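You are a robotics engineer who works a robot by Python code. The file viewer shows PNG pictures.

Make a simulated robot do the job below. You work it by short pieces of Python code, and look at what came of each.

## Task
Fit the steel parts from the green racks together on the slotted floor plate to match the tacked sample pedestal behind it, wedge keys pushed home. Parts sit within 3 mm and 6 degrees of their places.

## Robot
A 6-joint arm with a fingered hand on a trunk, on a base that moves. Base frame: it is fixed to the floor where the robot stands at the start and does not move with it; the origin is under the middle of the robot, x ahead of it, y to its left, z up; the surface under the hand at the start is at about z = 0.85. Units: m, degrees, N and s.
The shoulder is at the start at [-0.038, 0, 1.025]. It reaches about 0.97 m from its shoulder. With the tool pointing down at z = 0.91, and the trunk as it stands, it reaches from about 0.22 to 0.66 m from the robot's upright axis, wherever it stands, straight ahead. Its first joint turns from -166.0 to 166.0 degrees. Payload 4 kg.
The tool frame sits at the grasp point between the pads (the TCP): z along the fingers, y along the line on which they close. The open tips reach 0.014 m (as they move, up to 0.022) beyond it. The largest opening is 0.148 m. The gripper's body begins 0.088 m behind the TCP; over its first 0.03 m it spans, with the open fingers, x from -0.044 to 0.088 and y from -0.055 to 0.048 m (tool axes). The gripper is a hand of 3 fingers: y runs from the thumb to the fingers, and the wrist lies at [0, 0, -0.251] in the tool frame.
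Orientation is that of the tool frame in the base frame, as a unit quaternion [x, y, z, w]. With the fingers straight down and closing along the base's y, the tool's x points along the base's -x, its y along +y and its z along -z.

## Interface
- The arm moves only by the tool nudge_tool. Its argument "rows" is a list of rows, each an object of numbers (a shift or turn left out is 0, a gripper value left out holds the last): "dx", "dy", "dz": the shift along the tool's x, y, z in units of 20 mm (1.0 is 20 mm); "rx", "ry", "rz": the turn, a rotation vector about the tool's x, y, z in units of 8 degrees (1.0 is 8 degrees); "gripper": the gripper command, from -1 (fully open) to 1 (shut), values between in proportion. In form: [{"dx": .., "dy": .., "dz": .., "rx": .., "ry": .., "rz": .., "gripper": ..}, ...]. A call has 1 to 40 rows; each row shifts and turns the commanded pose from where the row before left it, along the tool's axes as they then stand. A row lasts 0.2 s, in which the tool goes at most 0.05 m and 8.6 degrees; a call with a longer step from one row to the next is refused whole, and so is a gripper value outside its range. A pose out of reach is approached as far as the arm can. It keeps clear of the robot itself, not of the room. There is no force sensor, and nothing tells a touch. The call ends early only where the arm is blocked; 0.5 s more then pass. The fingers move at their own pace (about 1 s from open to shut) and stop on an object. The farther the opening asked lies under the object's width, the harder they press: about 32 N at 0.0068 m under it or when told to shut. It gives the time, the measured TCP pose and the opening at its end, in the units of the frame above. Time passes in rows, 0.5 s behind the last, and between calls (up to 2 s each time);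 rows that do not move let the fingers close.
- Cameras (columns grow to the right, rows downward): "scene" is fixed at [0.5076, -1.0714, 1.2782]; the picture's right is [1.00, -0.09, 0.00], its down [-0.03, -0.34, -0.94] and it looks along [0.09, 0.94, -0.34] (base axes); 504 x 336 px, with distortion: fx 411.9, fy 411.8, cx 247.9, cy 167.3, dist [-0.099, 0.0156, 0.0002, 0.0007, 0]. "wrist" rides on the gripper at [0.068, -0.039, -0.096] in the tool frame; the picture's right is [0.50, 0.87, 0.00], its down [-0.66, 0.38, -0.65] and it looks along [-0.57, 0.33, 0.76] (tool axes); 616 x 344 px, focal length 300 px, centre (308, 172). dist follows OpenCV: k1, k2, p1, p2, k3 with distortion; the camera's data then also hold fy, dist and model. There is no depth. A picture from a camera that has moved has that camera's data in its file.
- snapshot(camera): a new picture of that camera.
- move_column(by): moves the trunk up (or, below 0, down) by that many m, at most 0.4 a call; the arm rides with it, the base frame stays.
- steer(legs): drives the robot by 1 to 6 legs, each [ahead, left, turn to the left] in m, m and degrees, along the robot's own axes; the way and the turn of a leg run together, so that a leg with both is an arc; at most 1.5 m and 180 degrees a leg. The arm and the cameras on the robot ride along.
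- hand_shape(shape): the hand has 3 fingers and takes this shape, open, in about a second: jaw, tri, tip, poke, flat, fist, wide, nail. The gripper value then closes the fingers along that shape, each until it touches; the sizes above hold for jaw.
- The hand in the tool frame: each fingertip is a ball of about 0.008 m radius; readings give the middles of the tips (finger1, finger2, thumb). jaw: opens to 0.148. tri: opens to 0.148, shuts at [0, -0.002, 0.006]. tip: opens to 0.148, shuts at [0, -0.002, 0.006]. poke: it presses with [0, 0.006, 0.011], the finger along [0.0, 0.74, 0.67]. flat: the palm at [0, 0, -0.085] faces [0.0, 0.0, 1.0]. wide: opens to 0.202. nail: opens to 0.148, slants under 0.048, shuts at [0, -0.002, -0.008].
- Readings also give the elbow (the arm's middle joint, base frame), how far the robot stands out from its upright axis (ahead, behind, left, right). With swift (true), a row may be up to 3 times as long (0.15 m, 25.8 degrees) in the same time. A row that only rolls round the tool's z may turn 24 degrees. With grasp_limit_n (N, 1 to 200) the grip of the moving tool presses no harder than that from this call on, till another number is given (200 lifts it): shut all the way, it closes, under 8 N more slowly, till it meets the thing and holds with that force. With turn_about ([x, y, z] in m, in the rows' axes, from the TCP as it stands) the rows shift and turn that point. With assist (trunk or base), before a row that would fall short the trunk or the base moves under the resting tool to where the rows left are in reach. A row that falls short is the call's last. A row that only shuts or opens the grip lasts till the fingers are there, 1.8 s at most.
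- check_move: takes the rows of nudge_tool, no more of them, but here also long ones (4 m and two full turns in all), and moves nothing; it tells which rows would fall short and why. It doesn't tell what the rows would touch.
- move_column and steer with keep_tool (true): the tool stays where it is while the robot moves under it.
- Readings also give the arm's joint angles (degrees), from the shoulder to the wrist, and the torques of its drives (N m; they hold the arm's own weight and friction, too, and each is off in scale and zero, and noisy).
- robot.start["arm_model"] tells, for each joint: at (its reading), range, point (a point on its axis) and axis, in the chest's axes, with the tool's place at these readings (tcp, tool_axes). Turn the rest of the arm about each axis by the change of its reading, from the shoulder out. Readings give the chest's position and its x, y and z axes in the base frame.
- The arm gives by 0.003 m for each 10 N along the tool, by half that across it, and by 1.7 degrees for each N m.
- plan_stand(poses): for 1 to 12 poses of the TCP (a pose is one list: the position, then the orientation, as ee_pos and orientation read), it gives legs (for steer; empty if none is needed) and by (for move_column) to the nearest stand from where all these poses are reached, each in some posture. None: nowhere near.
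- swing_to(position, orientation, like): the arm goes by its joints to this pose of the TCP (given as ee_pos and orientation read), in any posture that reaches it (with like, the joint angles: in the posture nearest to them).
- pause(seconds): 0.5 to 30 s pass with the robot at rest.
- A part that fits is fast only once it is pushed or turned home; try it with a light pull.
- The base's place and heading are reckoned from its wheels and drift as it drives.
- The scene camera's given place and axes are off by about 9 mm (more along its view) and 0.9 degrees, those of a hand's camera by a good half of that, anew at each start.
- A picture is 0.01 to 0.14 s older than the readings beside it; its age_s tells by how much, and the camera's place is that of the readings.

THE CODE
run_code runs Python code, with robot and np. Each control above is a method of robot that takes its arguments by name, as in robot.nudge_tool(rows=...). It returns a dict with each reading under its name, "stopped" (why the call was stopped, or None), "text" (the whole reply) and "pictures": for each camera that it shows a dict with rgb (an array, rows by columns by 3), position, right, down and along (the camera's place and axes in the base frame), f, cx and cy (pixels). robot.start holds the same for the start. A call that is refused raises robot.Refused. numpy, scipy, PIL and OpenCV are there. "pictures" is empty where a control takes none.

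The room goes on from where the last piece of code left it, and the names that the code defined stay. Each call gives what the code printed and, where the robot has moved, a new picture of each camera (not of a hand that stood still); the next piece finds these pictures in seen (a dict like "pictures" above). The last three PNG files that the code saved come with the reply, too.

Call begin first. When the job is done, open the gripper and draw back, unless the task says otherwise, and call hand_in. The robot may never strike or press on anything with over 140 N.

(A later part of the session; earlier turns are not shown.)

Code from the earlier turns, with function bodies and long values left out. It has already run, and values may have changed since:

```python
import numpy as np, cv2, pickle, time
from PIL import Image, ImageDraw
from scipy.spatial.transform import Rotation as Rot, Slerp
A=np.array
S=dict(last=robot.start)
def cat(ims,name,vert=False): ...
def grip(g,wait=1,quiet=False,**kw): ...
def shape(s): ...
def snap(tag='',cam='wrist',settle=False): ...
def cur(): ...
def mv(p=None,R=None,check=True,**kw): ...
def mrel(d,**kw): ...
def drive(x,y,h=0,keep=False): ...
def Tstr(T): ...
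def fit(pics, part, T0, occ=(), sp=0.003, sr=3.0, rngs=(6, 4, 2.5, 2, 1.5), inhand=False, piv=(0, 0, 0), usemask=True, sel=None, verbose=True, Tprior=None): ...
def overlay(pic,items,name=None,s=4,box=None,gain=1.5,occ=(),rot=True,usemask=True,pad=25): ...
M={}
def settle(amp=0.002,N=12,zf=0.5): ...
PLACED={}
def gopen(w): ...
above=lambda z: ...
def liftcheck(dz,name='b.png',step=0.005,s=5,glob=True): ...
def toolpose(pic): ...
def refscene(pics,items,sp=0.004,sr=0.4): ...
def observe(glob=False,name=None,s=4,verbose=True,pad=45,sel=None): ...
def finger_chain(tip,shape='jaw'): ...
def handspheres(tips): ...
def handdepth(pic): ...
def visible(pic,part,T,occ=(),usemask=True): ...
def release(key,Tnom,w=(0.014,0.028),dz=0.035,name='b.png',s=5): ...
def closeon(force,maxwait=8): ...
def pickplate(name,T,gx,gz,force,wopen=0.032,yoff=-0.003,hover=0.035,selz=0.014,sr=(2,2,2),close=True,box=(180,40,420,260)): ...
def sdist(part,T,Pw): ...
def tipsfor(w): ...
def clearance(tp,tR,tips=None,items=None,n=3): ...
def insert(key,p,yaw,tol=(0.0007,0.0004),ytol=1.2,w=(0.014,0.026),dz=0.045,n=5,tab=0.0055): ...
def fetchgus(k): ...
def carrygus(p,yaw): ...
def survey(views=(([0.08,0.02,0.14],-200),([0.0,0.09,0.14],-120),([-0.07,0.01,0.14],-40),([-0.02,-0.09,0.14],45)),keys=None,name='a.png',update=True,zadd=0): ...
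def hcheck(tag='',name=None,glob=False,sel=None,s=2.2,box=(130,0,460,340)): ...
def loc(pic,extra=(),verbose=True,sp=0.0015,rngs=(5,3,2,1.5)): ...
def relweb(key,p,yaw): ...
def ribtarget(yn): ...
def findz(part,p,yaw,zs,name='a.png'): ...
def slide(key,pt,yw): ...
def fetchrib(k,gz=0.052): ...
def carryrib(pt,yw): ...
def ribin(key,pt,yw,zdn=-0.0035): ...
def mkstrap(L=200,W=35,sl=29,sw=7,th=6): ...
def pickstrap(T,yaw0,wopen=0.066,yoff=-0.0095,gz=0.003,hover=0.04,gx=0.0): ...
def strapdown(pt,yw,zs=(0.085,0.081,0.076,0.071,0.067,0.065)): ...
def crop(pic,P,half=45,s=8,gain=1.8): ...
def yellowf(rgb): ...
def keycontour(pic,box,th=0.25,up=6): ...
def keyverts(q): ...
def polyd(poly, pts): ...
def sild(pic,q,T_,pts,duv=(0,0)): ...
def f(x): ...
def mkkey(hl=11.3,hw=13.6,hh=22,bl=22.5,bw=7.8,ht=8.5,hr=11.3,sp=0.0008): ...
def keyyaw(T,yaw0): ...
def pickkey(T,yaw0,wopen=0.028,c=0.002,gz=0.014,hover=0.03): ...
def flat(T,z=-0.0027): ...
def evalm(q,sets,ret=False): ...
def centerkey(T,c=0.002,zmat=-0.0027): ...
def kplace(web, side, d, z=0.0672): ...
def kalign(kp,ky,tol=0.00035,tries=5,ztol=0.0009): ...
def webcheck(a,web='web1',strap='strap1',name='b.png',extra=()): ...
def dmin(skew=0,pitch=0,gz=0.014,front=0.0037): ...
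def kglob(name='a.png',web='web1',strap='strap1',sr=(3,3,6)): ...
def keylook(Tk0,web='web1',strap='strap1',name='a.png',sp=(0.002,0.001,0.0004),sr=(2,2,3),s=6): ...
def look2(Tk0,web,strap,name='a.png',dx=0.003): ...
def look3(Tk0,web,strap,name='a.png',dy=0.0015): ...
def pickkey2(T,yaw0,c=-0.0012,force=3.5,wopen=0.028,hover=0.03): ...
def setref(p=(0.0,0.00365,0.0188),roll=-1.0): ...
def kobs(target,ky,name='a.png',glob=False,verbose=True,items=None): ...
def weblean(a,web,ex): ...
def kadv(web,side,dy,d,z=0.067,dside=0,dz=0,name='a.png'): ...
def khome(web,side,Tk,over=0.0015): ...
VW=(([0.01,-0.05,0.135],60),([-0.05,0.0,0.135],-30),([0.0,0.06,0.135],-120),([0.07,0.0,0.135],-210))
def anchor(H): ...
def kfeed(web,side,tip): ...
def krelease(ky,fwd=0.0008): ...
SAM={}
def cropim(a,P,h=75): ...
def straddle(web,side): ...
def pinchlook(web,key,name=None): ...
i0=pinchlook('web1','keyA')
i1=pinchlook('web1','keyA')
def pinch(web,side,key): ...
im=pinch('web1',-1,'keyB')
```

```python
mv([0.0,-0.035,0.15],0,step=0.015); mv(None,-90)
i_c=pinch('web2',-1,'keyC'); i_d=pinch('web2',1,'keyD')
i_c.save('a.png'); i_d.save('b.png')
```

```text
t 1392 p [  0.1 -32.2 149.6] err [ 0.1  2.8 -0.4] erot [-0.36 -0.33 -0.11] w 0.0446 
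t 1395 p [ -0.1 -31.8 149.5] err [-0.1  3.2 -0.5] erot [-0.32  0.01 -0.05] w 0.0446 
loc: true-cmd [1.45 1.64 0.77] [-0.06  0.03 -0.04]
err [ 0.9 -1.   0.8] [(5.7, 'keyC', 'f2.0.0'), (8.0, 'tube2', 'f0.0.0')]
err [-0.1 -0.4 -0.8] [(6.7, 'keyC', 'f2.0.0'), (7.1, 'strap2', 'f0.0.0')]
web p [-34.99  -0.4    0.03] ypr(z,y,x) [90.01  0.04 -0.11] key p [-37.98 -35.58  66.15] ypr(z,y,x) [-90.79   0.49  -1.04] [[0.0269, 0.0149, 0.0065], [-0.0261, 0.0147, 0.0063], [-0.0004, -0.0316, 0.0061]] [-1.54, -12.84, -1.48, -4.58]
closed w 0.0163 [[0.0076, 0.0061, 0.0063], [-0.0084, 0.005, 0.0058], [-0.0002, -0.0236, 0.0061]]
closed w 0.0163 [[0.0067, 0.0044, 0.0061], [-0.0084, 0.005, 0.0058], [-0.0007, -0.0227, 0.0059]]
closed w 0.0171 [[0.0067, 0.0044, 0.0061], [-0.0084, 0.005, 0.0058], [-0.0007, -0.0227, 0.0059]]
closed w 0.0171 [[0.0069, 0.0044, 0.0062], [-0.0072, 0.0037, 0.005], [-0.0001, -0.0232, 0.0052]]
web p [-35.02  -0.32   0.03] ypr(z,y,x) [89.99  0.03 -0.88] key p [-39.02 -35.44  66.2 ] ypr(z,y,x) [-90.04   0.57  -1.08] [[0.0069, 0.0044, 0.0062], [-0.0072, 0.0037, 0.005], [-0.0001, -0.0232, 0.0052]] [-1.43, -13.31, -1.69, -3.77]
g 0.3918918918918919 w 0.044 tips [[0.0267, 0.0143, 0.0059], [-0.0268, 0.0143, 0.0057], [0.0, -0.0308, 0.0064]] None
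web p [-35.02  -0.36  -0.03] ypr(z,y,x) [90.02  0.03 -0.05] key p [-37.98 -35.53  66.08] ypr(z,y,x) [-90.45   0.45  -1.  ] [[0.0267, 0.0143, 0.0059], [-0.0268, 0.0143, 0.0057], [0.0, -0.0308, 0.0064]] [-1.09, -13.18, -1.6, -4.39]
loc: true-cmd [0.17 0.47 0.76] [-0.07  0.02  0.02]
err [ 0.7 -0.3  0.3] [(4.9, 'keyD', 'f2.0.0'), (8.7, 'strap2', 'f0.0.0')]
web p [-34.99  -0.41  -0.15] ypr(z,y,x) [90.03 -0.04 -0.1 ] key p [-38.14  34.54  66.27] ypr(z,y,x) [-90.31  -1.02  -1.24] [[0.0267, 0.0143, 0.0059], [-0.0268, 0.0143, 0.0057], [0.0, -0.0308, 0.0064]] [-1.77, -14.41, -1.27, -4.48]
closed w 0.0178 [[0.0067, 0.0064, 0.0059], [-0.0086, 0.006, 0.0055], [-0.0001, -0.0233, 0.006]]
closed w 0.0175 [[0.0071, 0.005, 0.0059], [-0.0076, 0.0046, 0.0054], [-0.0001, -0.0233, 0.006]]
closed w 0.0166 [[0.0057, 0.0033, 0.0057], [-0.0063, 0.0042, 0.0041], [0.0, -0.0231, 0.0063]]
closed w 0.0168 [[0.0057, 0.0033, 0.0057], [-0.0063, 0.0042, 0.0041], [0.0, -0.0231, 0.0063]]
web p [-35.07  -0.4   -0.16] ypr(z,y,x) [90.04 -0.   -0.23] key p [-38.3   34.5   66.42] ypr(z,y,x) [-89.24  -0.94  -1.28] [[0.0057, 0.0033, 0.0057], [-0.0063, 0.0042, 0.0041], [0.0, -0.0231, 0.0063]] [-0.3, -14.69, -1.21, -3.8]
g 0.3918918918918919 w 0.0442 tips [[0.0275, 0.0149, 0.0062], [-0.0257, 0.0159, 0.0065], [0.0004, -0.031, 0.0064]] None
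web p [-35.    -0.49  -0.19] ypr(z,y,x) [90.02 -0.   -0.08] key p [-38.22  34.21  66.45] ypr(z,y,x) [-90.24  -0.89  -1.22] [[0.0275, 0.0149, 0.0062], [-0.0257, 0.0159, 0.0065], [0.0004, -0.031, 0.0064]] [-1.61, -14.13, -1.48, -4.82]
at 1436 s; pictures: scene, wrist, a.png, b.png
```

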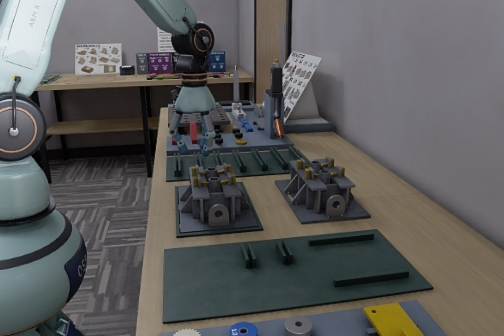

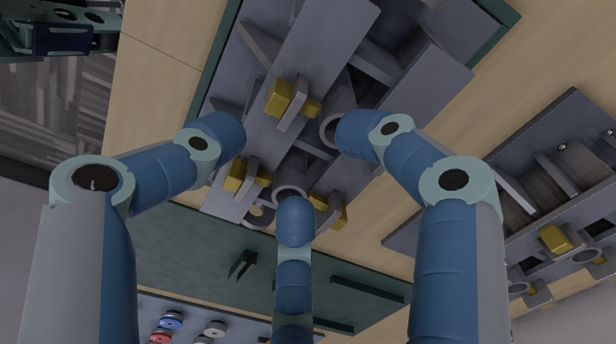

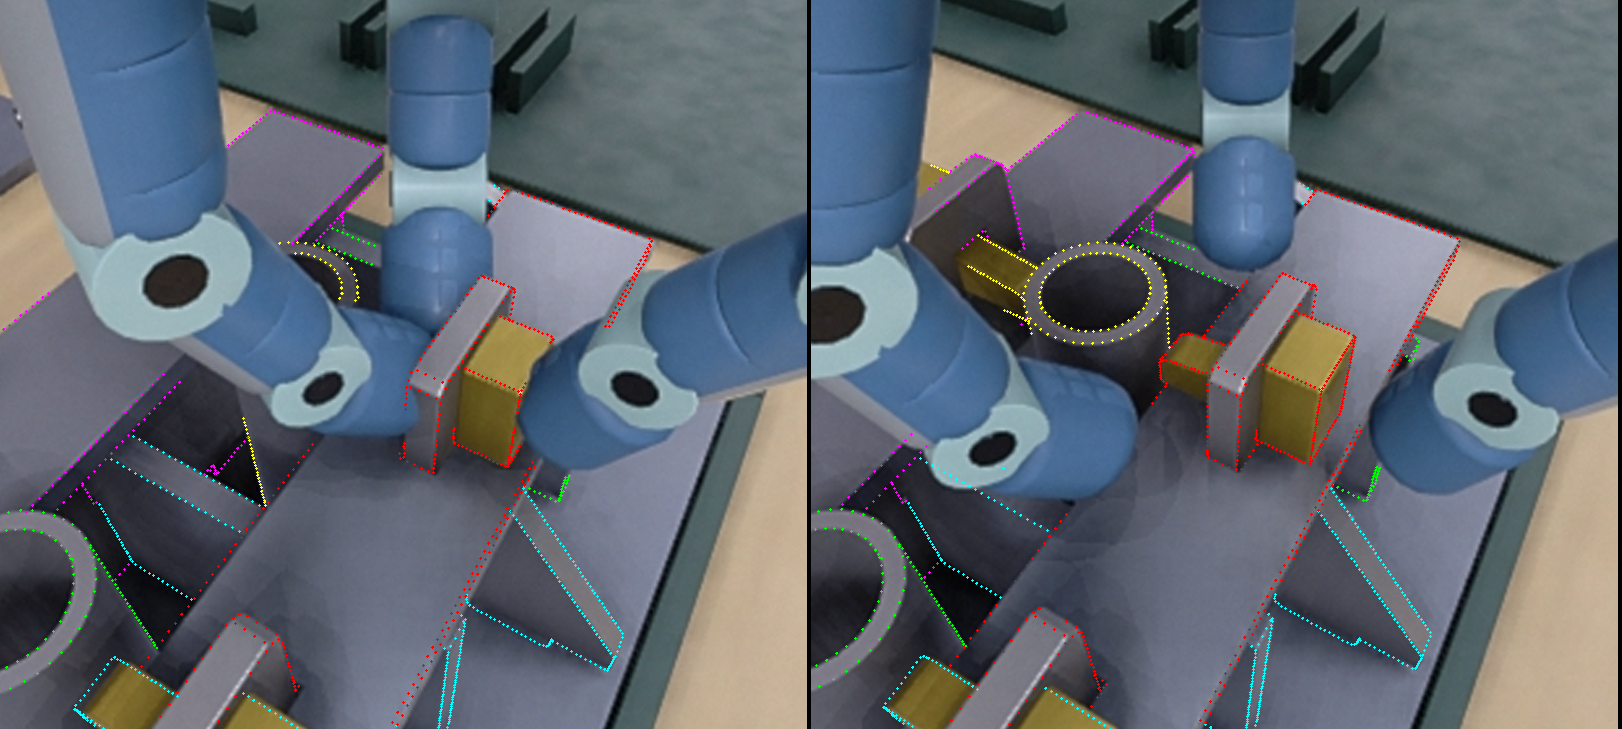

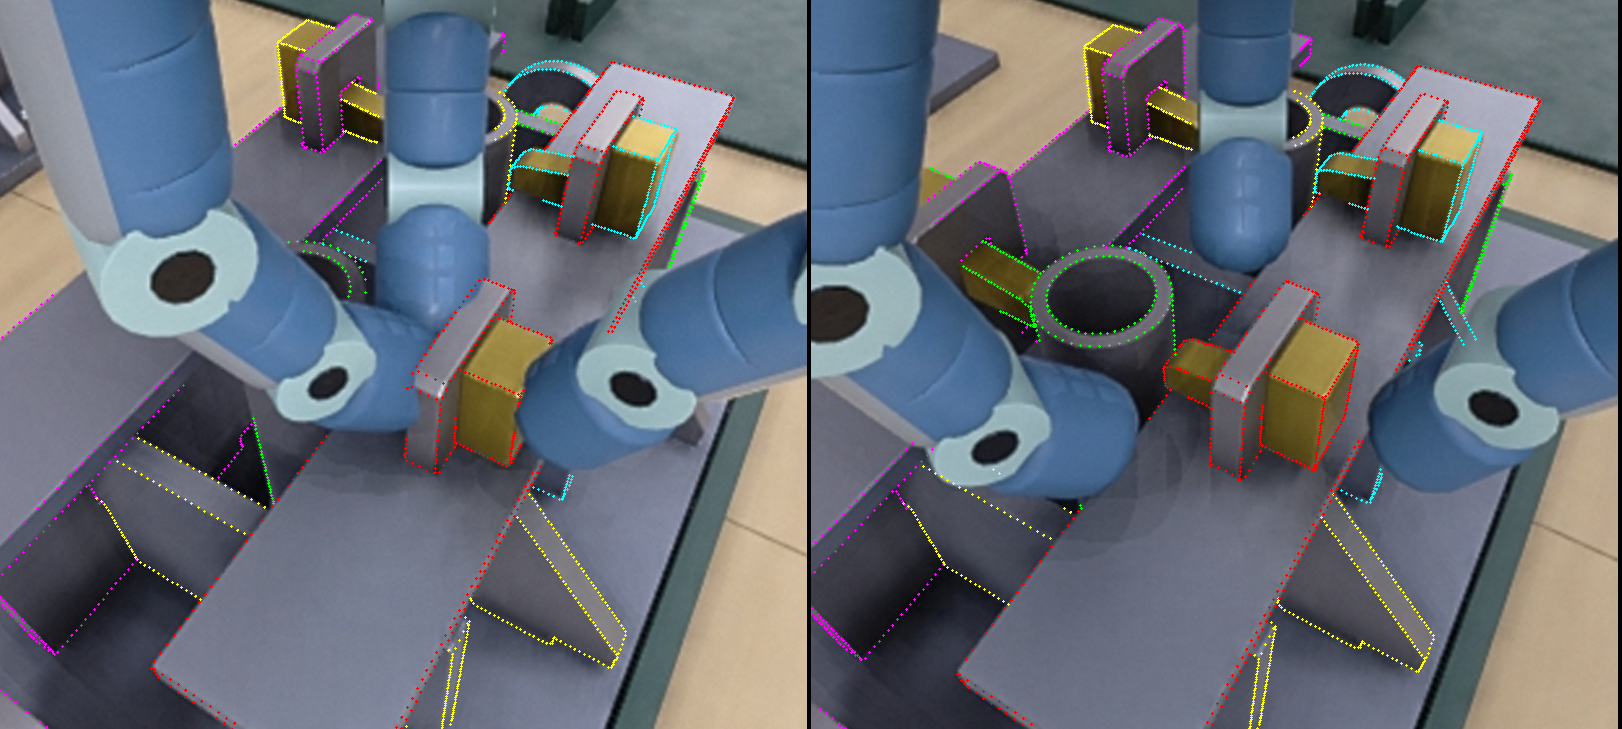

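```python
mv([-0.03,0.0,0.15],-90,step=0.015); shape('wide')
import io,contextlib
with contextlib.redirect_stdout(io.StringIO()):
    psA,out=survey(VW[::-1],None,'a.png',update=False)
for k in PLACED:
    d=(out[k][0]-SAM[k][0])*1e3; ang=np.degrees(Rot.from_matrix(out[k][1]@SAM[k][1].T).magnitude())
    print('%-7s'%k,np.round(out[k][0]*1e3,1),'vs sample',np.round(d,1),'|d| %.1f'%np.linalg.norm(d),'angle %.1f'%ang)
mv([0.0,-0.08,0.24],0,step=0.02); shape('jaw'); grip(-1,wait=2,grasp_limit_n=200)
mv([-0.07,-0.16,0.27],-30,step=0.02)
drive(-0.50,-0.16,0)
sc=snap('end','scene')
s0=robot.start['pictures']['scene']['rgb']
cat([Image.fromarray(s0).resize((1008,672),Image.BICUBIC),Image.fromarray(sc['rgb']).resize((1008,672),Image.BICUBIC)],'b.png')
```

```text
t 1437 p [-29.7   1.3 153.7] err [0.3 1.3 3.7] erot [-0.17 -0.15  0.11] w 0.0442 
wide 0.1681 [[0.0951, 0.0548, -0.011], [-0.0942, 0.0535, -0.0112], [-0.0001, -0.1025, -0.0073]]
tube1   [ 0.1 34.6 -4.6] vs sample [ 0.  -0.5 -0.2] |d| 0.6 angle 0.1
tube2   [  0.1 -34.2  -4.6] vs sample [-0.   0.4 -0.1] |d| 0.5 angle 0.1
lug1    [  -0.4 -116.2   -0.3] vs sample [-0.4  0.6  0.2] |d| 0.8 angle 0.7
lug2    [  0.7 116.7  -0.1] vs sample [ 0.3 -0.5  0.2] |d| 0.6 angle 1.1
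gus1    [57.1 35.   0.1] vs sample [ 0.5  0.1 -0.4] |d| 0.7 angle 0.9
gus2    [ 57.2 -34.9   0.1] vs sample [ 0.5  0.2 -0.2] |d| 0.6 angle 0.4
gus3    [-56.7  34.8   0.2] vs sample [-0.6 -0.8 -0.3] |d| 1.0 angle 2.0
gus4    [-56.6 -34.6   0.3] vs sample [-0.5  0.4 -0.3] |d| 0.7 angle 1.2
web1    [34.8  0.3 -0.1] vs sample [-0.   0.3 -0.1] |d| 0.3 angle 0.2
web2    [-35.5  -0.7  -0.1] vs sample [-0.6 -0.5  0.1] |d| 0.8 angle 0.4
rib1    [  0.1 -70.   -0.7] vs sample [ 0.   0.1 -0.4] |d| 0.4 angle 0.4
rib2    [-0.1 69.4 -0.6] vs sample [ 0.1 -0.7 -0.5] |d| 0.9 angle 0.7
rib3    [-0.2 -0.2 -0.5] vs sample [ 0.1 -0.4 -0.4] |d| 0.6 angle 0.2
strap1  [35.2  0.4 60.1] vs sample [ 0.1  0.3 -0.2] |d| 0.4 angle 0.3
strap2  [-35.2  -0.8  60.1] vs sample [-0.2 -0.8 -0.3] |d| 0.8 angle 0.2
keyA    [38.2 34.7 66.3] vs sample [-0.5 -0.2 -0.8] |d| 0.9 angle 0.4
keyB    [ 38.3 -34.9  66.2] vs sample [-0.2  0.  -0.6] |d| 0.7 angle 0.5
keyC    [-37.9 -35.4  66.3] vs sample [ 0.2 -0.2 -0.8] |d| 0.9 angle 1.0
keyD    [-38.   34.1  66.4] vs sample [ 0.3 -0.7 -0.8] |d| 1.0 angle 0.4
t 1454 p [  1.1 -78.3 243.5] err [1.1 1.7 3.5] erot [ 0.1  -0.23 -0.23] w 0.2012 
jaw 0.1474 [[0.0713, 0.0412, 0.0046], [-0.0721, 0.0422, 0.0059], [-0.0004, -0.0825, 0.0061]]
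g -1 w 0.1479 tips [[0.0712, 0.0413, 0.0064], [-0.0713, 0.0403, 0.0056], [0.0004, -0.0822, 0.0059]] None
t 1457 p [ -70.9 -158.   275.2] err [-0.9  2.   5.2] erot [ 0.    0.   -0.23] w 0.1479 
drove [-0.502 -0.163  0.442] None tool [-0.2109 -0.1567  0.2726]
at 1459 s; pictures: scene, wrist, a.png
```

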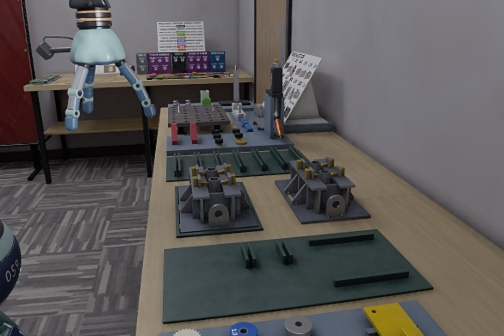

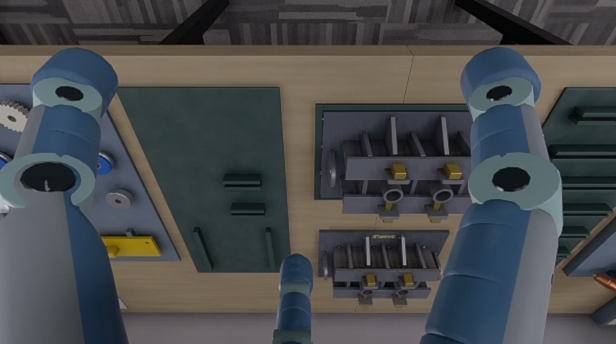

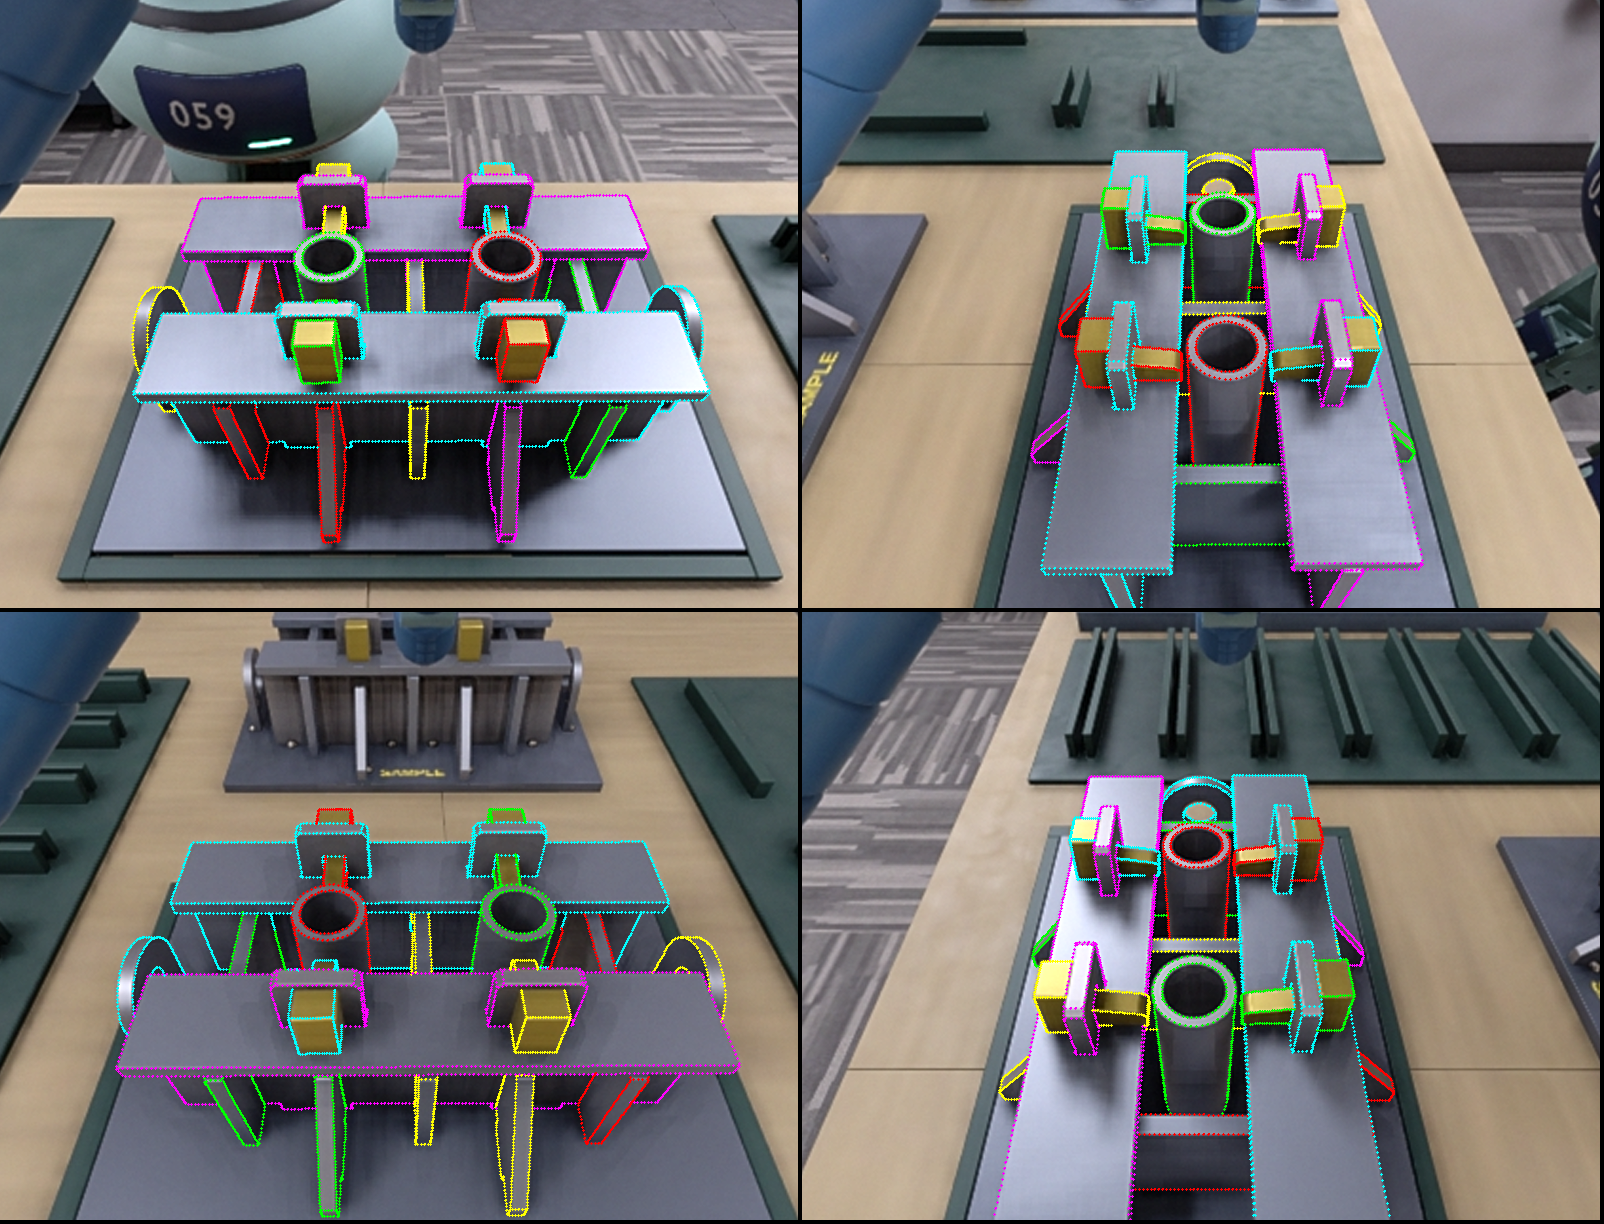

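```python
bx=(130,40,450,336)
ims=[Image.fromarray(x).crop(bx).resize((800,740),Image.BICUBIC) for x in (s0,sc['rgb'])]
cat(ims,'c.png')
```

```text
at 1459 s; pictures: c.png
```

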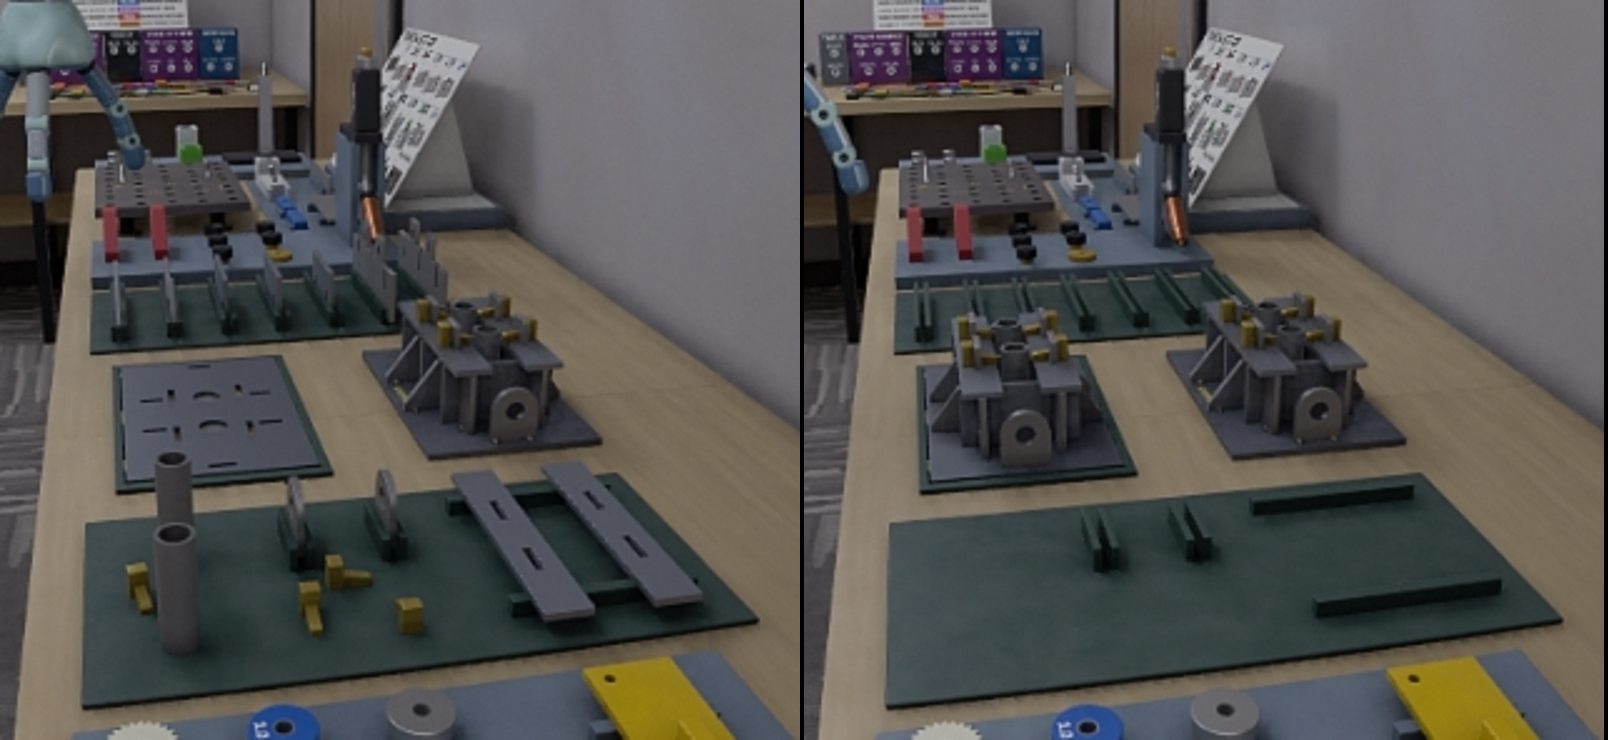

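Request:
hand_in()

```text
Handed in.
```

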